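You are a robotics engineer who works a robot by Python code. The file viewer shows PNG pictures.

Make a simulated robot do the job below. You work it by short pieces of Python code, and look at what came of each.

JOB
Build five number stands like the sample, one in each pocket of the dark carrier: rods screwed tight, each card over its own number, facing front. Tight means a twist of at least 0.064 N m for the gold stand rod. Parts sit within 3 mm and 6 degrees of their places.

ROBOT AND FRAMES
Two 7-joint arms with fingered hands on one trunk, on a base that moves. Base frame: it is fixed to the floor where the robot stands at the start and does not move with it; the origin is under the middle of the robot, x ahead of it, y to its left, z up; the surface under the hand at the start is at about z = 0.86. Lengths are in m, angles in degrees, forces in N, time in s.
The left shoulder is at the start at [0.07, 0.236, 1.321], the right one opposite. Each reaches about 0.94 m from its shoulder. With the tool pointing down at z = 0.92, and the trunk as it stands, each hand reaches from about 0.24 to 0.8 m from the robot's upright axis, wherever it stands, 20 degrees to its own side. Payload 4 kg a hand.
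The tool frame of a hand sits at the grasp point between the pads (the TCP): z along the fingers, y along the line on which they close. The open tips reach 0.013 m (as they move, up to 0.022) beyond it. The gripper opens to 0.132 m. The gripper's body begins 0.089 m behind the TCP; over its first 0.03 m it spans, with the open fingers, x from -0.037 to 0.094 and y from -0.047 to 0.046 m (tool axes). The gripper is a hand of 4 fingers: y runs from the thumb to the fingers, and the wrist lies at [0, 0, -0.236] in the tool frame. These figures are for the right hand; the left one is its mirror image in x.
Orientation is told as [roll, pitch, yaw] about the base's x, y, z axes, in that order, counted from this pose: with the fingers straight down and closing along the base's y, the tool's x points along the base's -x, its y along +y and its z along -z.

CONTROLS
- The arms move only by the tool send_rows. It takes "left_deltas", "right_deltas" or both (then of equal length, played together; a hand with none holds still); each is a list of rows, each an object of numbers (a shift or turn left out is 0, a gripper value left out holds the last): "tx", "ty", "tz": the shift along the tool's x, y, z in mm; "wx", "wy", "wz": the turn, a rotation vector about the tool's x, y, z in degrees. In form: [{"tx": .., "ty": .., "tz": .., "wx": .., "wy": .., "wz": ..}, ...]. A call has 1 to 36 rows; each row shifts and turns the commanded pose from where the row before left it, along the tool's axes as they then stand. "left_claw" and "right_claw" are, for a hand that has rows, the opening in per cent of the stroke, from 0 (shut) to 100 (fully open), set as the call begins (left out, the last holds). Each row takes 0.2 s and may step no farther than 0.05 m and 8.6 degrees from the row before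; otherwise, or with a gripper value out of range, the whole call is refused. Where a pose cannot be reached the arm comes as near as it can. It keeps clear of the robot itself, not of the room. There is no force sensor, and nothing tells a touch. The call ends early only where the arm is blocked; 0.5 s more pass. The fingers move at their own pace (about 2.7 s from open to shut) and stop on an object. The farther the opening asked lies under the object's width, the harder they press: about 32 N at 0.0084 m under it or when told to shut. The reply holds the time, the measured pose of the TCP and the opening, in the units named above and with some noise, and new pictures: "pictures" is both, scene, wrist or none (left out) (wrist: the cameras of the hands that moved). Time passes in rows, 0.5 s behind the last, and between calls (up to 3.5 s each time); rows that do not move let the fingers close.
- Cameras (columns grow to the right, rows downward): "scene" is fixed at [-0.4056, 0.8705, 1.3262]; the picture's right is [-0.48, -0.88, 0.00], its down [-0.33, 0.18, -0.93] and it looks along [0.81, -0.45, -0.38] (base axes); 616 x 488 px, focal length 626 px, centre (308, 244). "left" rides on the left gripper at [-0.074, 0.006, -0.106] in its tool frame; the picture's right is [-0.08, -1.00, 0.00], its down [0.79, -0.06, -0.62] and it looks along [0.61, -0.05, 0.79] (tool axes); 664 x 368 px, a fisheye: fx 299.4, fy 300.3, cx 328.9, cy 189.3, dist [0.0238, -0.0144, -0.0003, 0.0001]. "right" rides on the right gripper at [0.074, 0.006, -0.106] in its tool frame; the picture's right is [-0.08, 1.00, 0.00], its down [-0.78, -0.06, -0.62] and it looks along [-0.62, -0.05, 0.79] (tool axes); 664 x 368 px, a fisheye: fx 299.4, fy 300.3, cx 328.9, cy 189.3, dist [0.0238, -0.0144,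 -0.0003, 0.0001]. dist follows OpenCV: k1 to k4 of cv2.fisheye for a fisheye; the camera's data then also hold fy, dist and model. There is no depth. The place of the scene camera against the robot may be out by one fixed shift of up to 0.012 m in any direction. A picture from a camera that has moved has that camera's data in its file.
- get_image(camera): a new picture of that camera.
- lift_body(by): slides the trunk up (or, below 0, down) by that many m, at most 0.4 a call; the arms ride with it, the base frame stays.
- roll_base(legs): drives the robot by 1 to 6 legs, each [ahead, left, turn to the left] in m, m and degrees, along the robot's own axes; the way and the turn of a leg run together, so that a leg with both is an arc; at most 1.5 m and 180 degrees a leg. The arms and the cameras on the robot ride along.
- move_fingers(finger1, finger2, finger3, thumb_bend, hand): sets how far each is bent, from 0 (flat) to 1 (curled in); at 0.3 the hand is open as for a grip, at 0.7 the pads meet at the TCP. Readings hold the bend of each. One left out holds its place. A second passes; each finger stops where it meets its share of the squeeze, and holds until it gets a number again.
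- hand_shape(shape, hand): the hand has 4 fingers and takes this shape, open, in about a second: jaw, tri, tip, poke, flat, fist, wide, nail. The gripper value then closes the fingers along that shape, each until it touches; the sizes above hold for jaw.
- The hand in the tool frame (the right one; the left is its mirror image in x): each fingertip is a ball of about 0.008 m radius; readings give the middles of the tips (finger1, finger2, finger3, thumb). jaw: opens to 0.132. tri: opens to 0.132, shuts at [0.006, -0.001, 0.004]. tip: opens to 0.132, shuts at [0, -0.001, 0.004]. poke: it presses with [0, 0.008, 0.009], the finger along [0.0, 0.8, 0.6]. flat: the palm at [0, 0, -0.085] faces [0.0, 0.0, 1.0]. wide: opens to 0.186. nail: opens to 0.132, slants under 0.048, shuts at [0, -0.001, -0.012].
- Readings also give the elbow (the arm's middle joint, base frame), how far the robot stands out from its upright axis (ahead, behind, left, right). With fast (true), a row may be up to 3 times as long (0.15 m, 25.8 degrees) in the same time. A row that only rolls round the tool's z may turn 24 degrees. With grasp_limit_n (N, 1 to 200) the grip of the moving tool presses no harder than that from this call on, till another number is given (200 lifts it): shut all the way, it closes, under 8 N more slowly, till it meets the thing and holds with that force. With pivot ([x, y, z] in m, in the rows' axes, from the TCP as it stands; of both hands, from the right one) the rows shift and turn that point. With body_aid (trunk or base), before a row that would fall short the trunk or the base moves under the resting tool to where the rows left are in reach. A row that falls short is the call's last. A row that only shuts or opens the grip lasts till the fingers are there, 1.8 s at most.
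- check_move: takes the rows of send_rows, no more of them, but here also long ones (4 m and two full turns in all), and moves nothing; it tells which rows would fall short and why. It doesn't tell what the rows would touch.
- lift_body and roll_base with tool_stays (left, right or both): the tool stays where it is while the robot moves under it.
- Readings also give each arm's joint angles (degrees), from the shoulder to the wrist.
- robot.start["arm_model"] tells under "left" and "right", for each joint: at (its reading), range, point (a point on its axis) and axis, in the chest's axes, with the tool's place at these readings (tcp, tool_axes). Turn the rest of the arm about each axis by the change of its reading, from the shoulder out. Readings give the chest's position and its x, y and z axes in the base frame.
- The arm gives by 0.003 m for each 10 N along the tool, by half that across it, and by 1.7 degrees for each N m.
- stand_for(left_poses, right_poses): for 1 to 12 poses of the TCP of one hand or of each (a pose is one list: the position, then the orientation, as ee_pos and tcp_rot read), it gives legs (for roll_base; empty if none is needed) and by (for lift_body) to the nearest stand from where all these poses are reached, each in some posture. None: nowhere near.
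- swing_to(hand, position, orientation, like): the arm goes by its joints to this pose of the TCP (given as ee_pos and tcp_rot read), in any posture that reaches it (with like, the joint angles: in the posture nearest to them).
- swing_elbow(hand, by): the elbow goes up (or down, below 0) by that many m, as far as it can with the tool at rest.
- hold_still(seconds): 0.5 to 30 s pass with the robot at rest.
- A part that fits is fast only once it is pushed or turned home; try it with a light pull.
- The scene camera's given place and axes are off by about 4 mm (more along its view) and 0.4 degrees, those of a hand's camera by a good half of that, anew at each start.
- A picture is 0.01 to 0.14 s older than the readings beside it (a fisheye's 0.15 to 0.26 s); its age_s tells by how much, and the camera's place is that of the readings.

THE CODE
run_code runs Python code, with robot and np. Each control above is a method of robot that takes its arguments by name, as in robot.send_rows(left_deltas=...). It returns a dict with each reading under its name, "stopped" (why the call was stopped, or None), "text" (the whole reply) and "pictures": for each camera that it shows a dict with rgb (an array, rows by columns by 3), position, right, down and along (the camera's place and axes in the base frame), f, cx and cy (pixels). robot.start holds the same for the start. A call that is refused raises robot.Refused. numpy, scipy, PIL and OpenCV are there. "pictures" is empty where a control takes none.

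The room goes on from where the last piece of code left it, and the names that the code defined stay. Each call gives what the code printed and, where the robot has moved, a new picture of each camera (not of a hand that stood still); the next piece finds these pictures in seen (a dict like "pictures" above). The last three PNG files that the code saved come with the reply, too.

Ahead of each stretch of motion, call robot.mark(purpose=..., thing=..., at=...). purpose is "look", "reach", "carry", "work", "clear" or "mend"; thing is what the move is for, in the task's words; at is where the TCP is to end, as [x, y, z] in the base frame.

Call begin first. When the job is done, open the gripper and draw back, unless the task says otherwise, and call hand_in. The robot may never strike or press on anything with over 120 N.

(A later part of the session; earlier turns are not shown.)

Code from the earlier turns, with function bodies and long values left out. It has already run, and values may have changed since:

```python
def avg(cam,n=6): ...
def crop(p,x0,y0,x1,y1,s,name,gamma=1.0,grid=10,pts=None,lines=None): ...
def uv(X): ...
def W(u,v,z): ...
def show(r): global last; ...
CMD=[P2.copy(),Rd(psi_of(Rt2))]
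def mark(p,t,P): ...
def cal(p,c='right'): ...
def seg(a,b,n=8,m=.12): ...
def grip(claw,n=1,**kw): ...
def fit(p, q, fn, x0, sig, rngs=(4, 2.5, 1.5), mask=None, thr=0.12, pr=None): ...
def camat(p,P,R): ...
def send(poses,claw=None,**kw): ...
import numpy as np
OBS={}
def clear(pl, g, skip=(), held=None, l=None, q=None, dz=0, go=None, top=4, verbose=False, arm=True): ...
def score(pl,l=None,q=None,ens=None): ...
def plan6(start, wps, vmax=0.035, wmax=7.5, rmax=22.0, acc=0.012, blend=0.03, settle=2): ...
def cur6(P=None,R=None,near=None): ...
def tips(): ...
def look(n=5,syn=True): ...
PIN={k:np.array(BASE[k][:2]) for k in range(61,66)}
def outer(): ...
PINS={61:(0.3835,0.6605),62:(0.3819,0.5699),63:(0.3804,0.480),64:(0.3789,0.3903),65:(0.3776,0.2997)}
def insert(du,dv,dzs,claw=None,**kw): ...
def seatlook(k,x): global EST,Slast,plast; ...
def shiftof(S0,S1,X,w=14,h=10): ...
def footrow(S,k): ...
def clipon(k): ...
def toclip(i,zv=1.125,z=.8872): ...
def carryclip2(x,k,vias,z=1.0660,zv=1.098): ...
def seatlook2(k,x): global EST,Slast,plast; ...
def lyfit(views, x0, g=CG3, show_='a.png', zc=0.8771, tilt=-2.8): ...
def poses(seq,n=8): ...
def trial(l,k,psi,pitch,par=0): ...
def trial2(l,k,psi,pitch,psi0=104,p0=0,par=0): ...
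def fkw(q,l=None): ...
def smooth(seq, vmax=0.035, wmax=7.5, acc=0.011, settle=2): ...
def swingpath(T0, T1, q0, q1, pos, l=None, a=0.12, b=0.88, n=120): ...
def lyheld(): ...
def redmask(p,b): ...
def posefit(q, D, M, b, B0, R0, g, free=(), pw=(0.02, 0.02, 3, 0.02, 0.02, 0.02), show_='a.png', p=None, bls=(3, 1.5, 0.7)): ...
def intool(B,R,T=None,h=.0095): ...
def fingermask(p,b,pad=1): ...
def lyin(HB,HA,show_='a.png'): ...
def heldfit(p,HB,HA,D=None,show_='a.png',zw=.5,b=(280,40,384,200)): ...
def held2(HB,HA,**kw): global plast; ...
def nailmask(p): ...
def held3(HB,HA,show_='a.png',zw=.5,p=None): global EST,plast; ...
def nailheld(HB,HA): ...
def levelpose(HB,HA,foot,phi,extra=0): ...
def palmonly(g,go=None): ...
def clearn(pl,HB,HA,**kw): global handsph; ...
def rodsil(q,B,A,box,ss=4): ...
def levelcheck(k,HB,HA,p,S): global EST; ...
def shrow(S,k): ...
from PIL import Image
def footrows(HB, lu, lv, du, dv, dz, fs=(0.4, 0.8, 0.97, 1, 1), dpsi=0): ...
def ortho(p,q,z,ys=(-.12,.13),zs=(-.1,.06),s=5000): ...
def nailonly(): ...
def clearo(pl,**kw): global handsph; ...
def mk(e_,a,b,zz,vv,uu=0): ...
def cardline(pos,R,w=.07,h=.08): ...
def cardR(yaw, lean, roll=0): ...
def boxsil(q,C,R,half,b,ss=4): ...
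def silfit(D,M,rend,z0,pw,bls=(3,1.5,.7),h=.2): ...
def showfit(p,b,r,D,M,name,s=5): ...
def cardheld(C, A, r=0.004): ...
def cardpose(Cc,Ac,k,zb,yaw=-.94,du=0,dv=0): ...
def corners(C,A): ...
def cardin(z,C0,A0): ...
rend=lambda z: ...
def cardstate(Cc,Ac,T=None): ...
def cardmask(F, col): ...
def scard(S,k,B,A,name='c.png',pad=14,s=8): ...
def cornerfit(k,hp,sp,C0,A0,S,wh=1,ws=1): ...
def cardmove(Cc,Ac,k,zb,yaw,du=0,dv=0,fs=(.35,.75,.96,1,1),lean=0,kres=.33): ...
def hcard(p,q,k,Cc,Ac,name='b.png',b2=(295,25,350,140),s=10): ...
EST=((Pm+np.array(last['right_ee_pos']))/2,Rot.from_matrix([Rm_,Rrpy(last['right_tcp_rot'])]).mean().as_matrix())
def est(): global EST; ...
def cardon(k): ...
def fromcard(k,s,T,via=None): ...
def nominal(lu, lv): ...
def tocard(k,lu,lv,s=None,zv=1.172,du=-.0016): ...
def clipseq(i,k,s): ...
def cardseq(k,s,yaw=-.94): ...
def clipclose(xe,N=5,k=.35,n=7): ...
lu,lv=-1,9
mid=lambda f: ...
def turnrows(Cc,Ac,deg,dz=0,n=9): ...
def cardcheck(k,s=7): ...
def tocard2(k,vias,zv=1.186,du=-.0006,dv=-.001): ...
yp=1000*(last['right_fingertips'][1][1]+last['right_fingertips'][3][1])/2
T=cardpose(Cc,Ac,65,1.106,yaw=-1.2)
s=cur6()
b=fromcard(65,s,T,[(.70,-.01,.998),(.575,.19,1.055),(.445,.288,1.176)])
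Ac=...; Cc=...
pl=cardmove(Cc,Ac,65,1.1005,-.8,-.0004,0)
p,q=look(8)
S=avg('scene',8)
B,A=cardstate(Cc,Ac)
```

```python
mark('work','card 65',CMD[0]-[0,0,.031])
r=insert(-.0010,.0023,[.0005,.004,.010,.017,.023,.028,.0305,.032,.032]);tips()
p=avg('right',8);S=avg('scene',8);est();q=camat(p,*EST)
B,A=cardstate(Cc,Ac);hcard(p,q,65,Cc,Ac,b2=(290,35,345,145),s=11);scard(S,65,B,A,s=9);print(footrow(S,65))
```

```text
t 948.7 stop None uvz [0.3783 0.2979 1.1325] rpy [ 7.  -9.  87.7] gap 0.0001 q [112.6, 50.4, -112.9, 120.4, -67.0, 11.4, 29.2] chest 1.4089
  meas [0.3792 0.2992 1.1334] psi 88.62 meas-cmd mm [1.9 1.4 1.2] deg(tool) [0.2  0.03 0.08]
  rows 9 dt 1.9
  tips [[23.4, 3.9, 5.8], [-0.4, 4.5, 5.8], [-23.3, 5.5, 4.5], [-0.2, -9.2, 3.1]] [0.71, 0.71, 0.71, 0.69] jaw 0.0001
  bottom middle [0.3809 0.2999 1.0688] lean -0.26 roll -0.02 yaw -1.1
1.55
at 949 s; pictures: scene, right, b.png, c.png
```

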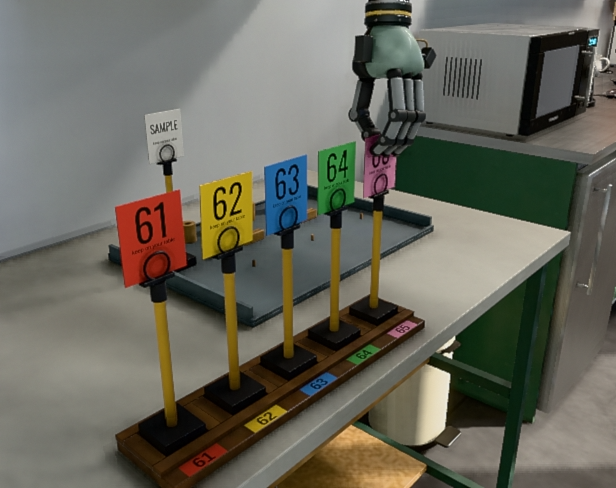

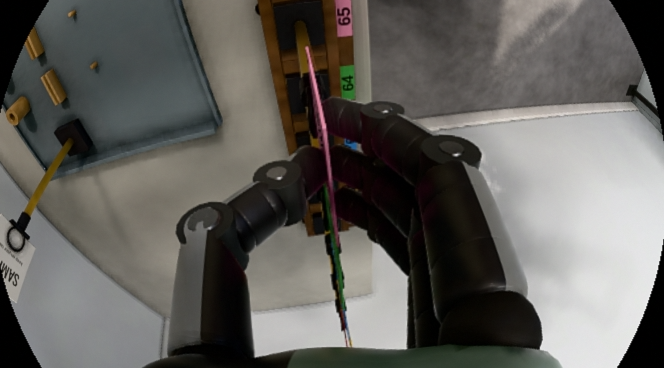

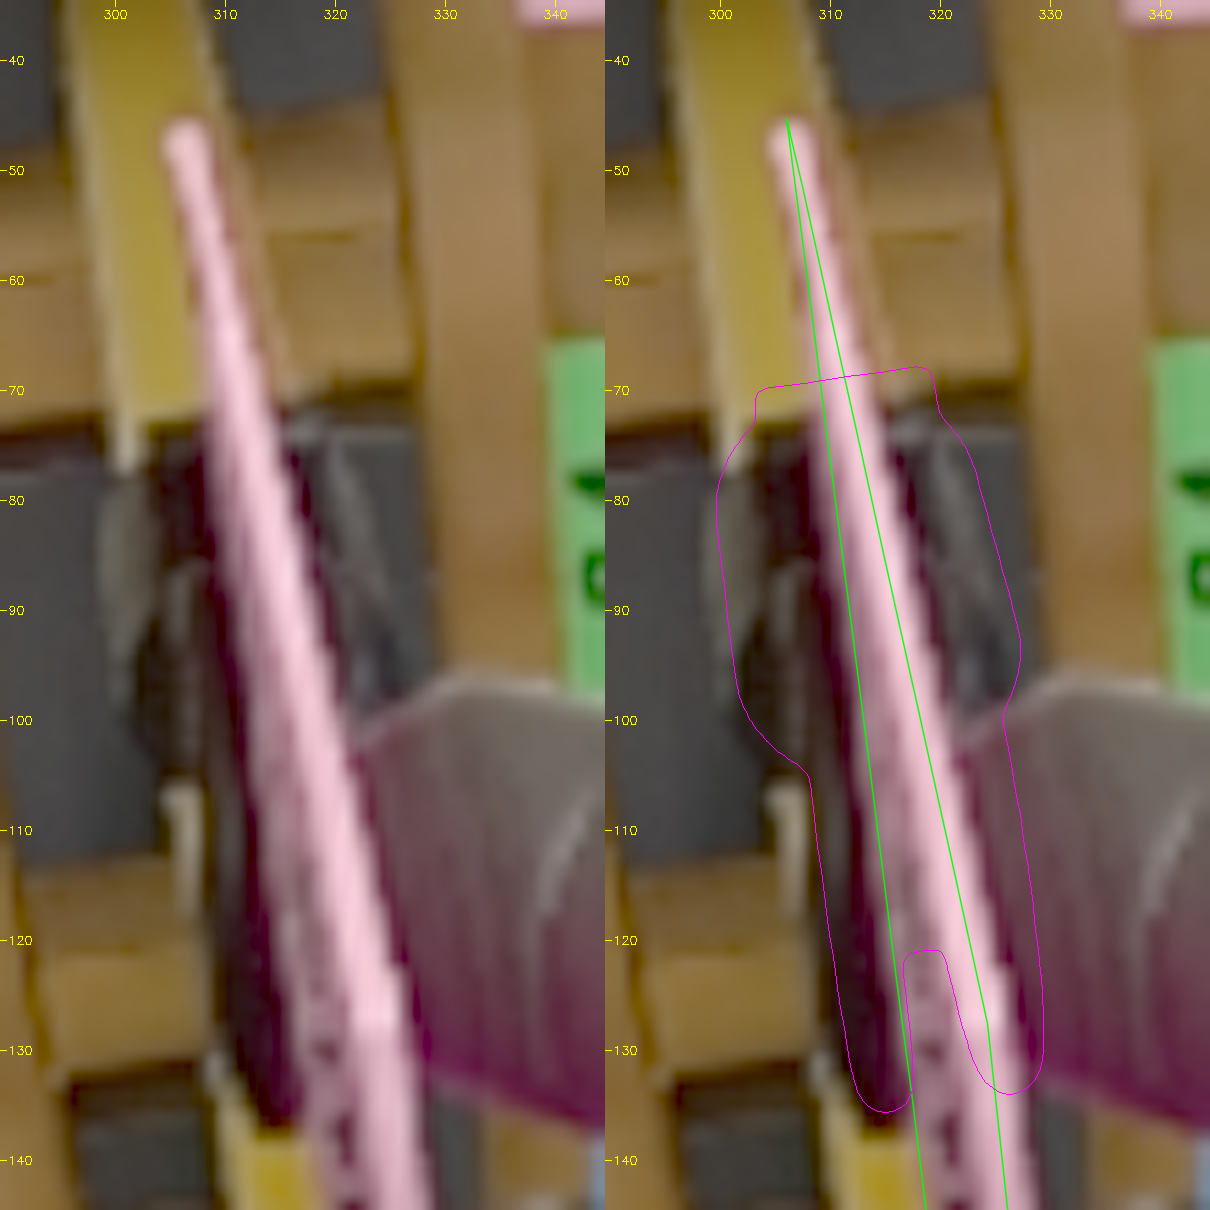

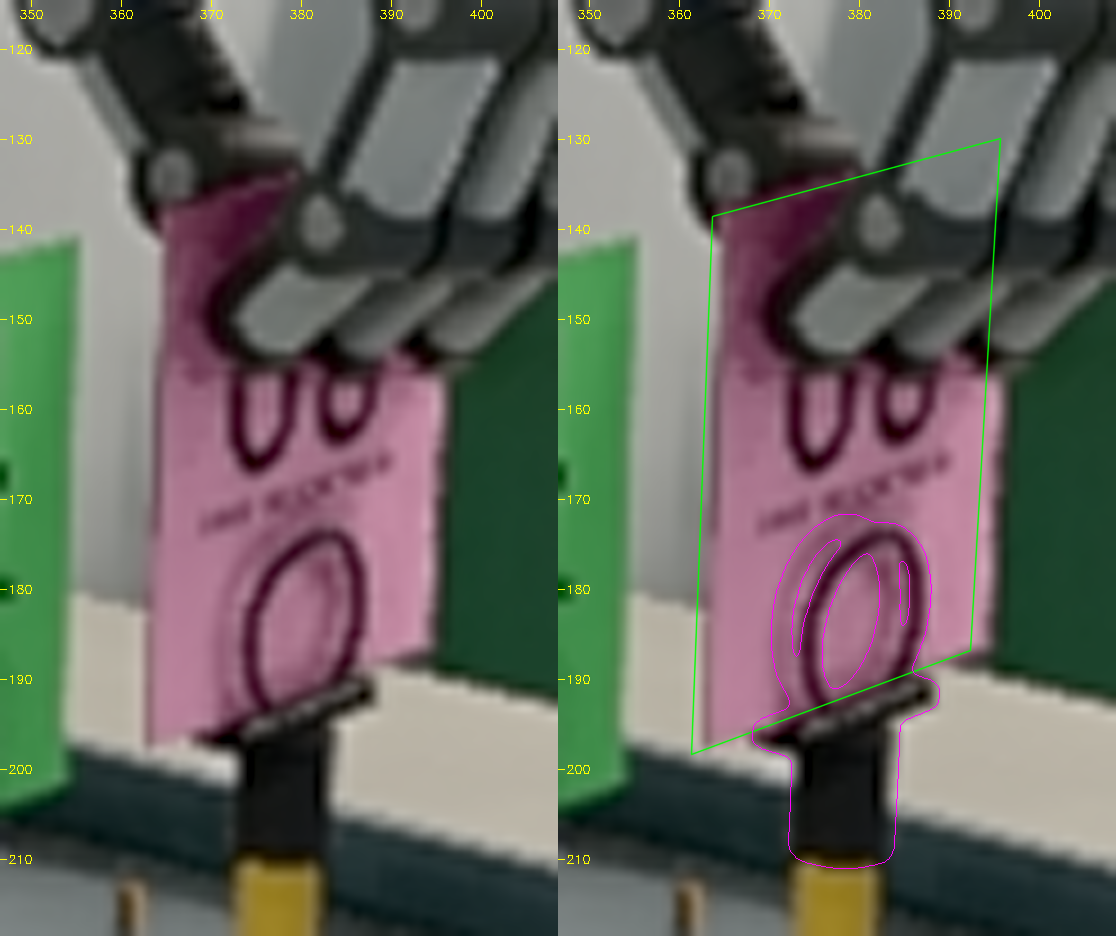

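```python
mark('clear','card 65',CMD[0]+[0,0,.055])
r=insert(0,0,[-.001,-.0015,-.0015,-.0015,-.0015],100);tips();cardon(65)
p=avg('right',8);S=avg('scene',8);est();q=camat(p,*EST);cardcheck(65,9)
s=cur6()
for e in [(.47,.16,1.15,90,-3,9),(.40,.15,1.17,90,-3,9),(.50,.17,1.12,90,-3,9)]:
    a=plan6(s,[(s[0],s[1]-.003,1.19,*s[3:]),e],vmax=.035,acc=.009,blend=.025);Q=clear([tuple(CMD)]+a,.13,top=3);print(e,score(a),Q[:,1].max());clear(a,.06,arm=False,top=2)
```

```text
t 950.2 stop None uvz [0.3775 0.2972 1.1339] rpy [ 7.  -9.  87.7] gap 0.0408 q [112.6, 50.4, -112.8, 120.4, -67.1, 11.5, 29.3] chest 1.4089
  meas [0.3784 0.299  1.1334] psi 88.7 meas-cmd mm [ 1.   1.1 -0.3] deg(tool) [ 0.25  0.06 -0.01]
  rows 5 dt 1.5
  tips [[23.2, 28.4, 5.1], [-0.6, 27.7, 4.5], [-22.4, 28.9, 4.9], [0.3, -30.8, 3.8]] [0.58, 0.58, 0.57, 0.57] jaw 0.0408
  model0: err 0 margin 7 (j5) elbow z 1.471..1.514 end [ 0.453 -0.176  1.474] [ 132   74 -129  123  -76   12    5] dq 5
  model1: err 0 margin 8 (j5) elbow z 1.477..1.523 end [ 0.452 -0.175  1.477] [ 133   73 -130  123  -76   13    5] dq 5
  gaps: C65 28 (f3 at [0.428 0.221 1.168]); shelf 35 (arm at [0.377 0.298 1.134]); K65r 61 (thumb at [0.377 0.298 1.134])
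(0.47, 0.16, 1.15, 90, -3, 9) (array([0.0358, 0.0361, 0.0361]), array([6.7893, 8.1224, 6.5992]), array([0., 0., 0.]), array([1.4743, 1.4768, 1.4701])) 73.95903747681854
  gaps: C65 17 (f3 at [0.421 0.232 1.171]); K65r 35 (thumb at [0.377 0.298 1.138]); shelf 97 (wrist at [0.47 0.16 1.15])
  model0: err 0 margin 5 (j5) elbow z 1.475..1.515 end [ 0.446 -0.187  1.48 ] [ 138   75 -128  138  -78   14   19] dq 6
  model1: err 0 margin 6 (j4) elbow z 1.483..1.524 end [ 0.445 -0.187  1.483] [ 140   75 -130  138  -78   15   19] dq 5
  gaps: shelf 35 (arm at [0.377 0.298 1.134]); C65 49 (thumb at [0.377 0.298 1.134]); K65r 61 (thumb at [0.377 0.298 1.134])
(0.4, 0.15, 1.17, 90, -3, 9) (array([0.0359, 0.0361, 0.0361]), array([4.6996, 6.1034, 5.2406]), array([0., 0., 0.]), array([1.4803, 1.483 , 1.4776])) 75.38990887595855
  gaps: C65 24 (thumb at [0.377 0.298 1.138]); K65r 35 (thumb at [0.377 0.298 1.138]); shelf 137 (wrist at [0.384 0.25  1.184])
  model0: err 0 margin 11 (j5) elbow z 1.464..1.513 end [ 0.461 -0.16   1.464] [ 123   72 -125  116  -73   10    0] dq 4
  model1: err 0 margin 12 (j5) elbow z 1.468..1.522 end [ 0.461 -0.159  1.468] [ 125   72 -128  116  -72   10    0] dq 4
  gaps: C65 7 (f3 at [0.441 0.23  1.154]); shelf 35 (arm at [0.377 0.298 1.134]); K65r 58 (f3 at [0.45  0.221 1.149])
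(0.5, 0.17, 1.12, 90, -3, 9) (array([0.0359, 0.0361, 0.0361]), array([10.5798, 11.6966,  9.703 ]), array([0., 0., 0.]), array([1.4639, 1.4681, 1.4593])) 72.09681968748885
  gaps: C65 8 (f3 at [0.427 0.244 1.162]); K65r 36 (thumb at [0.377 0.298 1.138]); shelf 105 (wrist at [0.474 0.196 1.135])
at 951 s; pictures: scene, right, b.png, c.png
```

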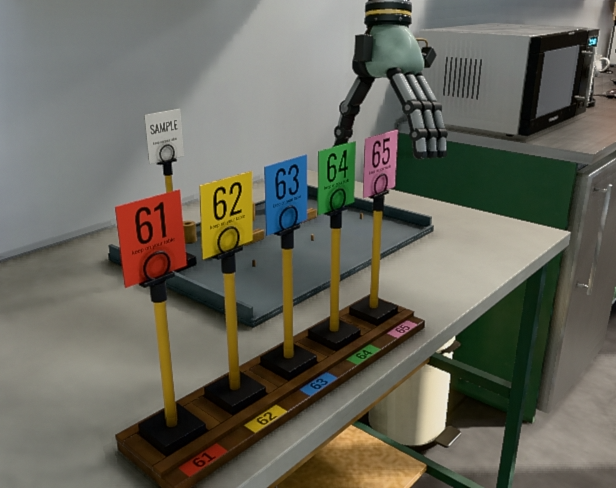

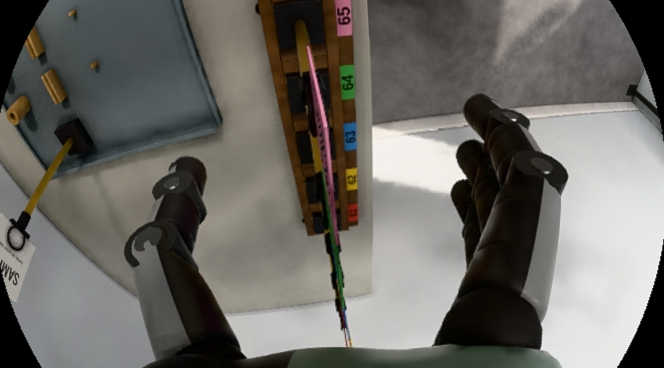

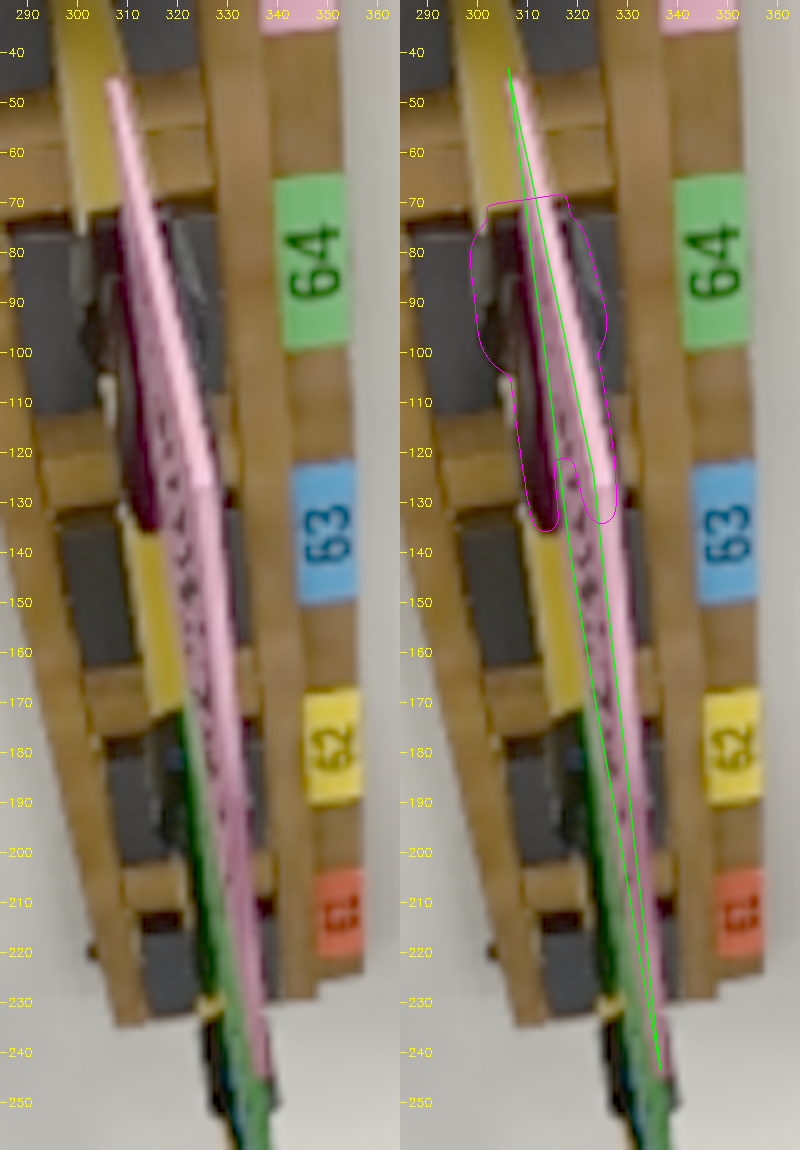

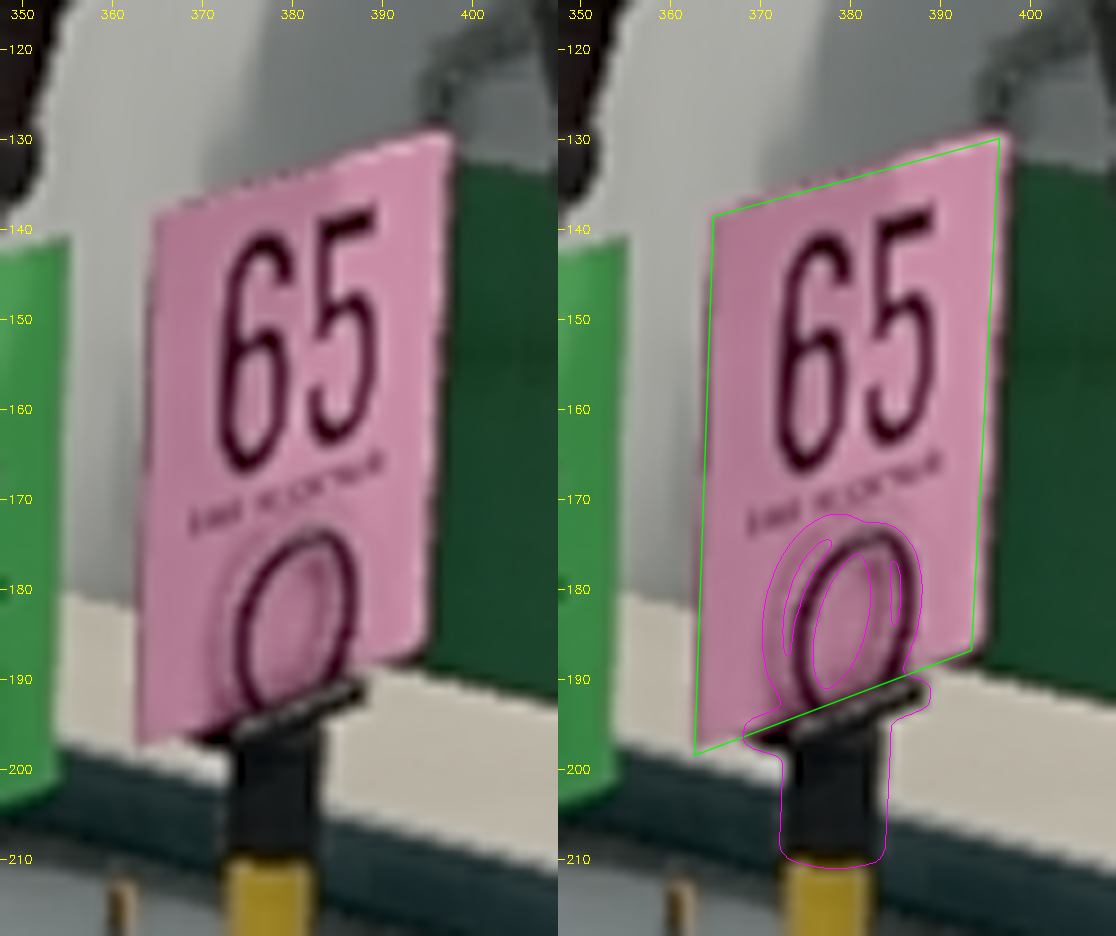

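```python
e=(.50,.12,1.12,90,-3,9)
a=plan6(s,[(s[0]+.008,.225,1.16,*s[3:]),e],vmax=.035,acc=.009,blend=.035);Q=clear([tuple(CMD)]+a,.13,top=3);sc=score(a);print(sc,Q[:,1].max())
if sc[0].min()>.025 and sc[1].min()>5 and Q[:,1].max()<86:
    mark('clear','card 65',a[-1][0]);r=send(a,100);tips()
    p,q=look(8);S=avg('scene',12)
    Image.fromarray(p['rgb']).resize((1328,736),Image.LANCZOS).save('a.png');crop(S,90,90,450,488,4,'b.png',gamma=.75,grid=0);print([footrow(S,k) for k in range(61,66)])
```

```text
model0: err 0 margin 5 (j5) elbow z 1.441..1.492 end [ 0.441 -0.207  1.442] [ 129   81 -129  119  -78    9   -5] dq 5
  model1: err 0 margin 6 (j5) elbow z 1.444..1.497 end [ 0.441 -0.206  1.444] [ 131   81 -131  119  -78    9   -5] dq 5
  gaps: shelf 35 (arm at [0.377 0.298 1.134]); C65 44 (f3 at [0.413 0.2   1.15 ]); K65r 61 (thumb at [0.377 0.298 1.134])
(array([0.0355, 0.0356, 0.0356]), array([5.306 , 5.977 , 5.0755]), array([0., 0., 0.]), array([1.4423, 1.444 , 1.4399])) 81.18743238547906
t 955.0 stop None uvz [0.5002 0.1194 1.12  ] rpy [ 3.2 -8.8 89.6] gap 0.1316 q [116.2, 82.2, -115.2, 118.9, -80.5, 7.4, -5.6] chest 1.4118
  meas [0.5006 0.1217 1.1197] psi 89.82 meas-cmd mm [ 0.6  1.7 -0.3] deg(tool) [-0.05  0.19  0.42]
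  rows 13 dt 4.8
  tips [[22.3, 74.0, 4.3], [0.0, 73.8, 4.9], [-23.0, 75.4, 5.4], [0.1, -75.6, 3.6]] [0.3, 0.3, 0.29, 0.25] jaw 0.1316
[np.float64(3.05), np.float64(2.8), np.float64(2.15), np.float64(1.55), np.float64(1.55)]
at 955 s; pictures: scene, right, a.png, b.png
```

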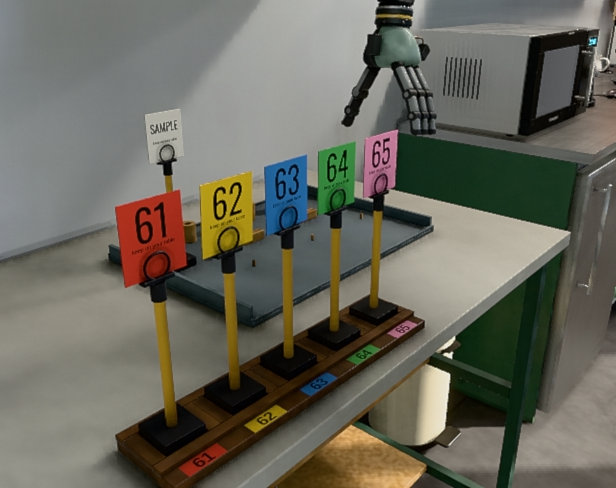

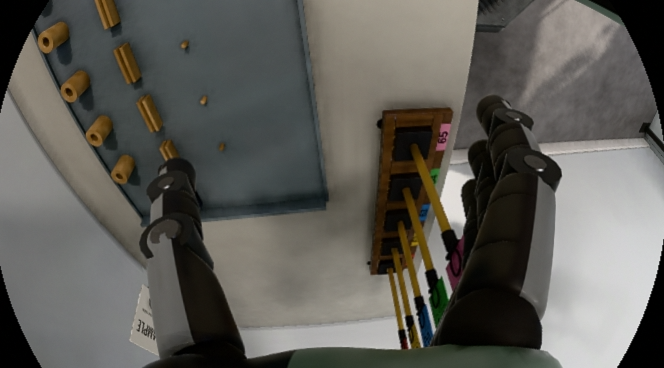

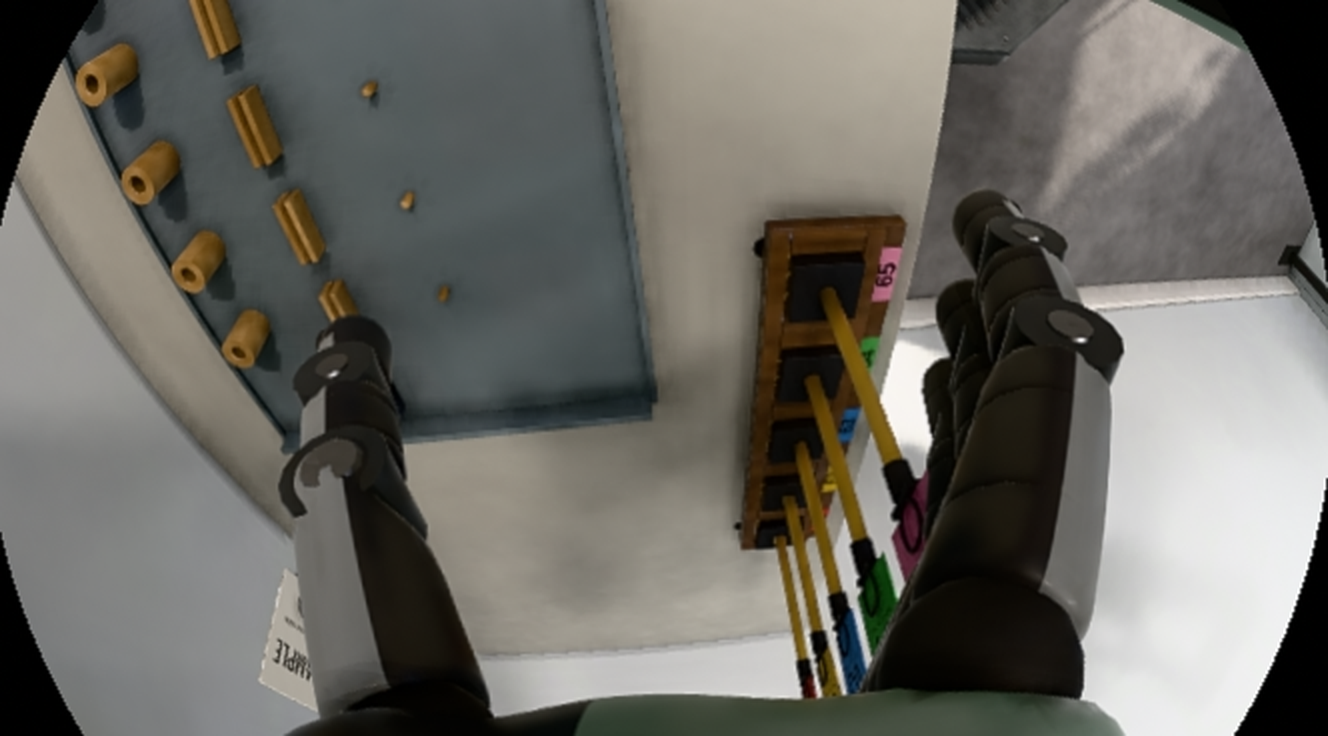

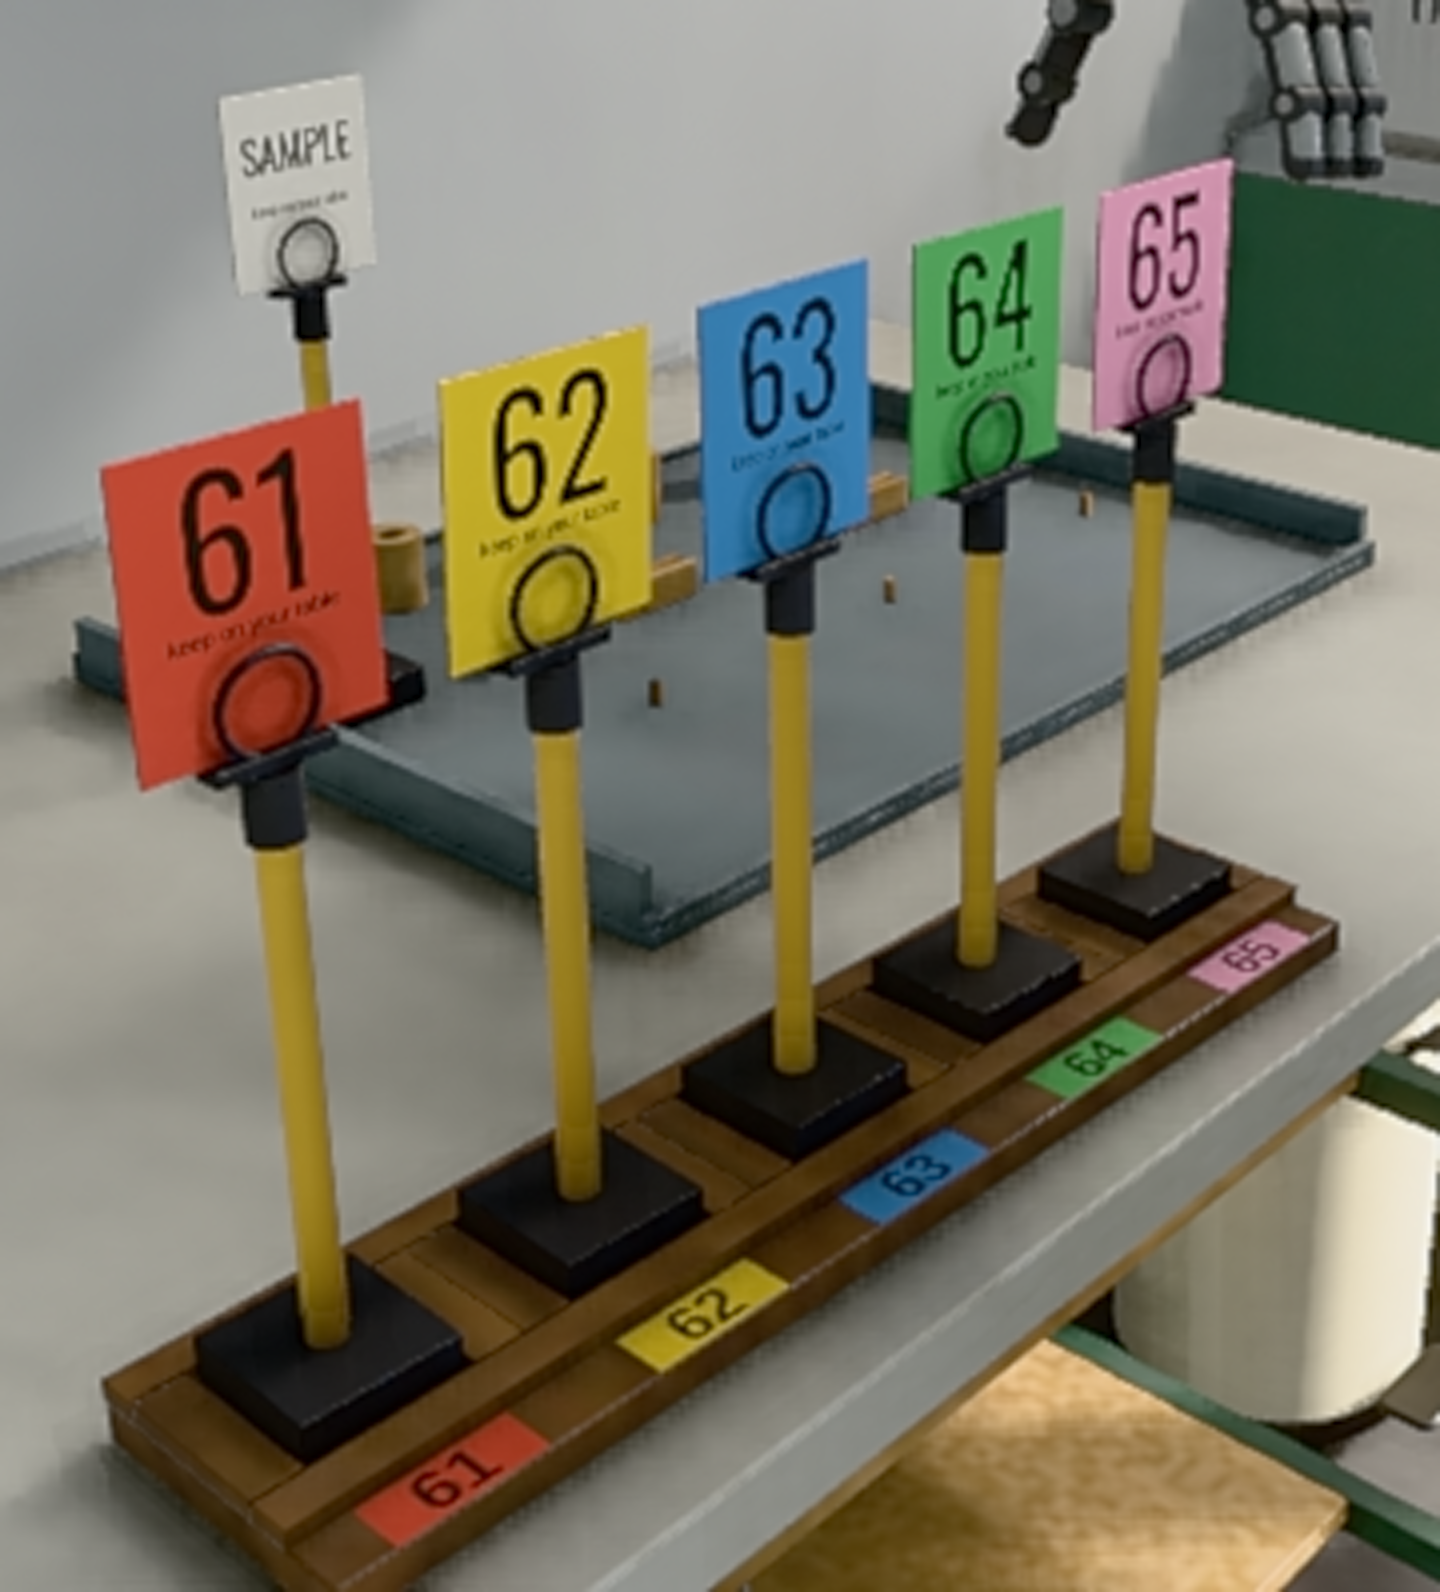

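```python
qs=cal(S,'scene');F=S['frgb']
def cardfit_scene(k):
    X0=W(*PINS[k],1.0692)
    def edges(x,q_=None):
        A=cardR(x[2],x[3],x[4]);C=X0+W(0,x[0],x[1])+.04*A[:,2];c=corners(C,A)
        return np.vstack([seg(c[0],c[1],14),seg(c[1],c[2],12),seg(c[2],c[3],14),seg(c[3],c[3]+.2*(c[0]-c[3]),4),seg(c[0],c[0]+.2*(c[3]-c[0]),4)])
    x,sd=fit(S,qs,edges,[0,0,-1,0,0],[.004,.003,5,5,.7],rngs=(3,2,1.5));print(k,'off along the row %.1f mm, height %.1f mm, yaw %.1f, lean %.1f, roll %.1f'%(1000*x[0],1000*x[1],*x[2:]))
for k in range(61,66): cardfit_scene(k)
S0=robot.start['pictures']['scene']['rgb'];Image.fromarray(np.hstack([S0,S['rgb']])).save('a.png')
import types
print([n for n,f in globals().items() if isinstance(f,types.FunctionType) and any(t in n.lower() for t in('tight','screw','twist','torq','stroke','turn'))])
```

```text
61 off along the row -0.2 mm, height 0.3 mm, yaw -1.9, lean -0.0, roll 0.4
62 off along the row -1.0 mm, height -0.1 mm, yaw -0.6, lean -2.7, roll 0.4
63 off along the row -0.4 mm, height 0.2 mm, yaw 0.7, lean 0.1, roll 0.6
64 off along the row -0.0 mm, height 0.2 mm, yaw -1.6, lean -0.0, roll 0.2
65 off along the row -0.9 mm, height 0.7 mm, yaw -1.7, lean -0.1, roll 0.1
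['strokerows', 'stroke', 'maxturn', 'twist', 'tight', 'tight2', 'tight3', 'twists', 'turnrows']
at 955 s; pictures: a.png
```

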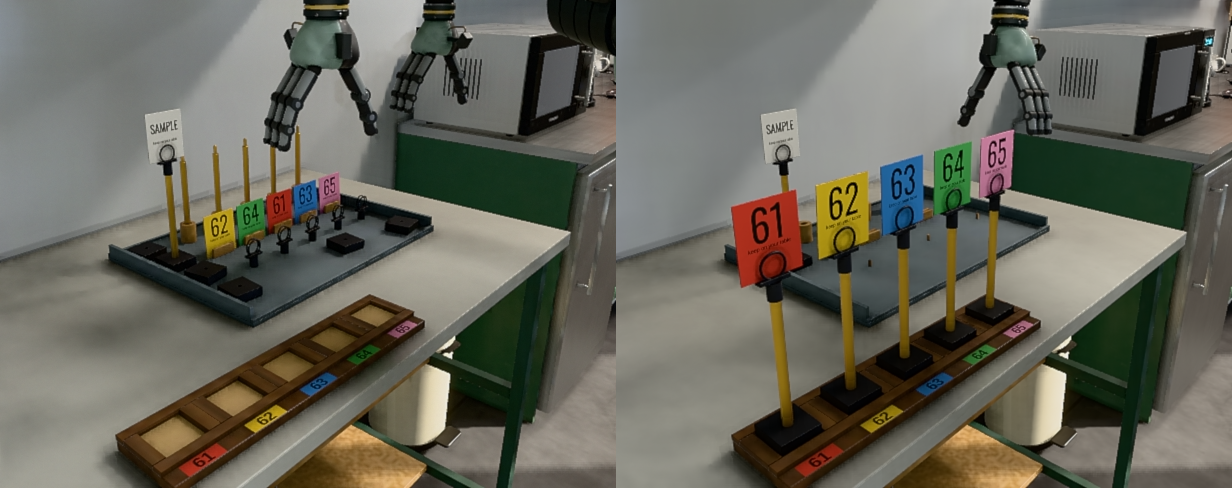

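```python
print(last['left_finger_gap'], last['right_finger_gap'], uv(np.array(last['left_ee_pos'])))
```

```text
0.132 0.1316 [-0.2061  0.4794  1.3536]
at 955 s; pictures: none, as the robot has not moved
```

Request:
hand_in()

```text
Handed in.
```

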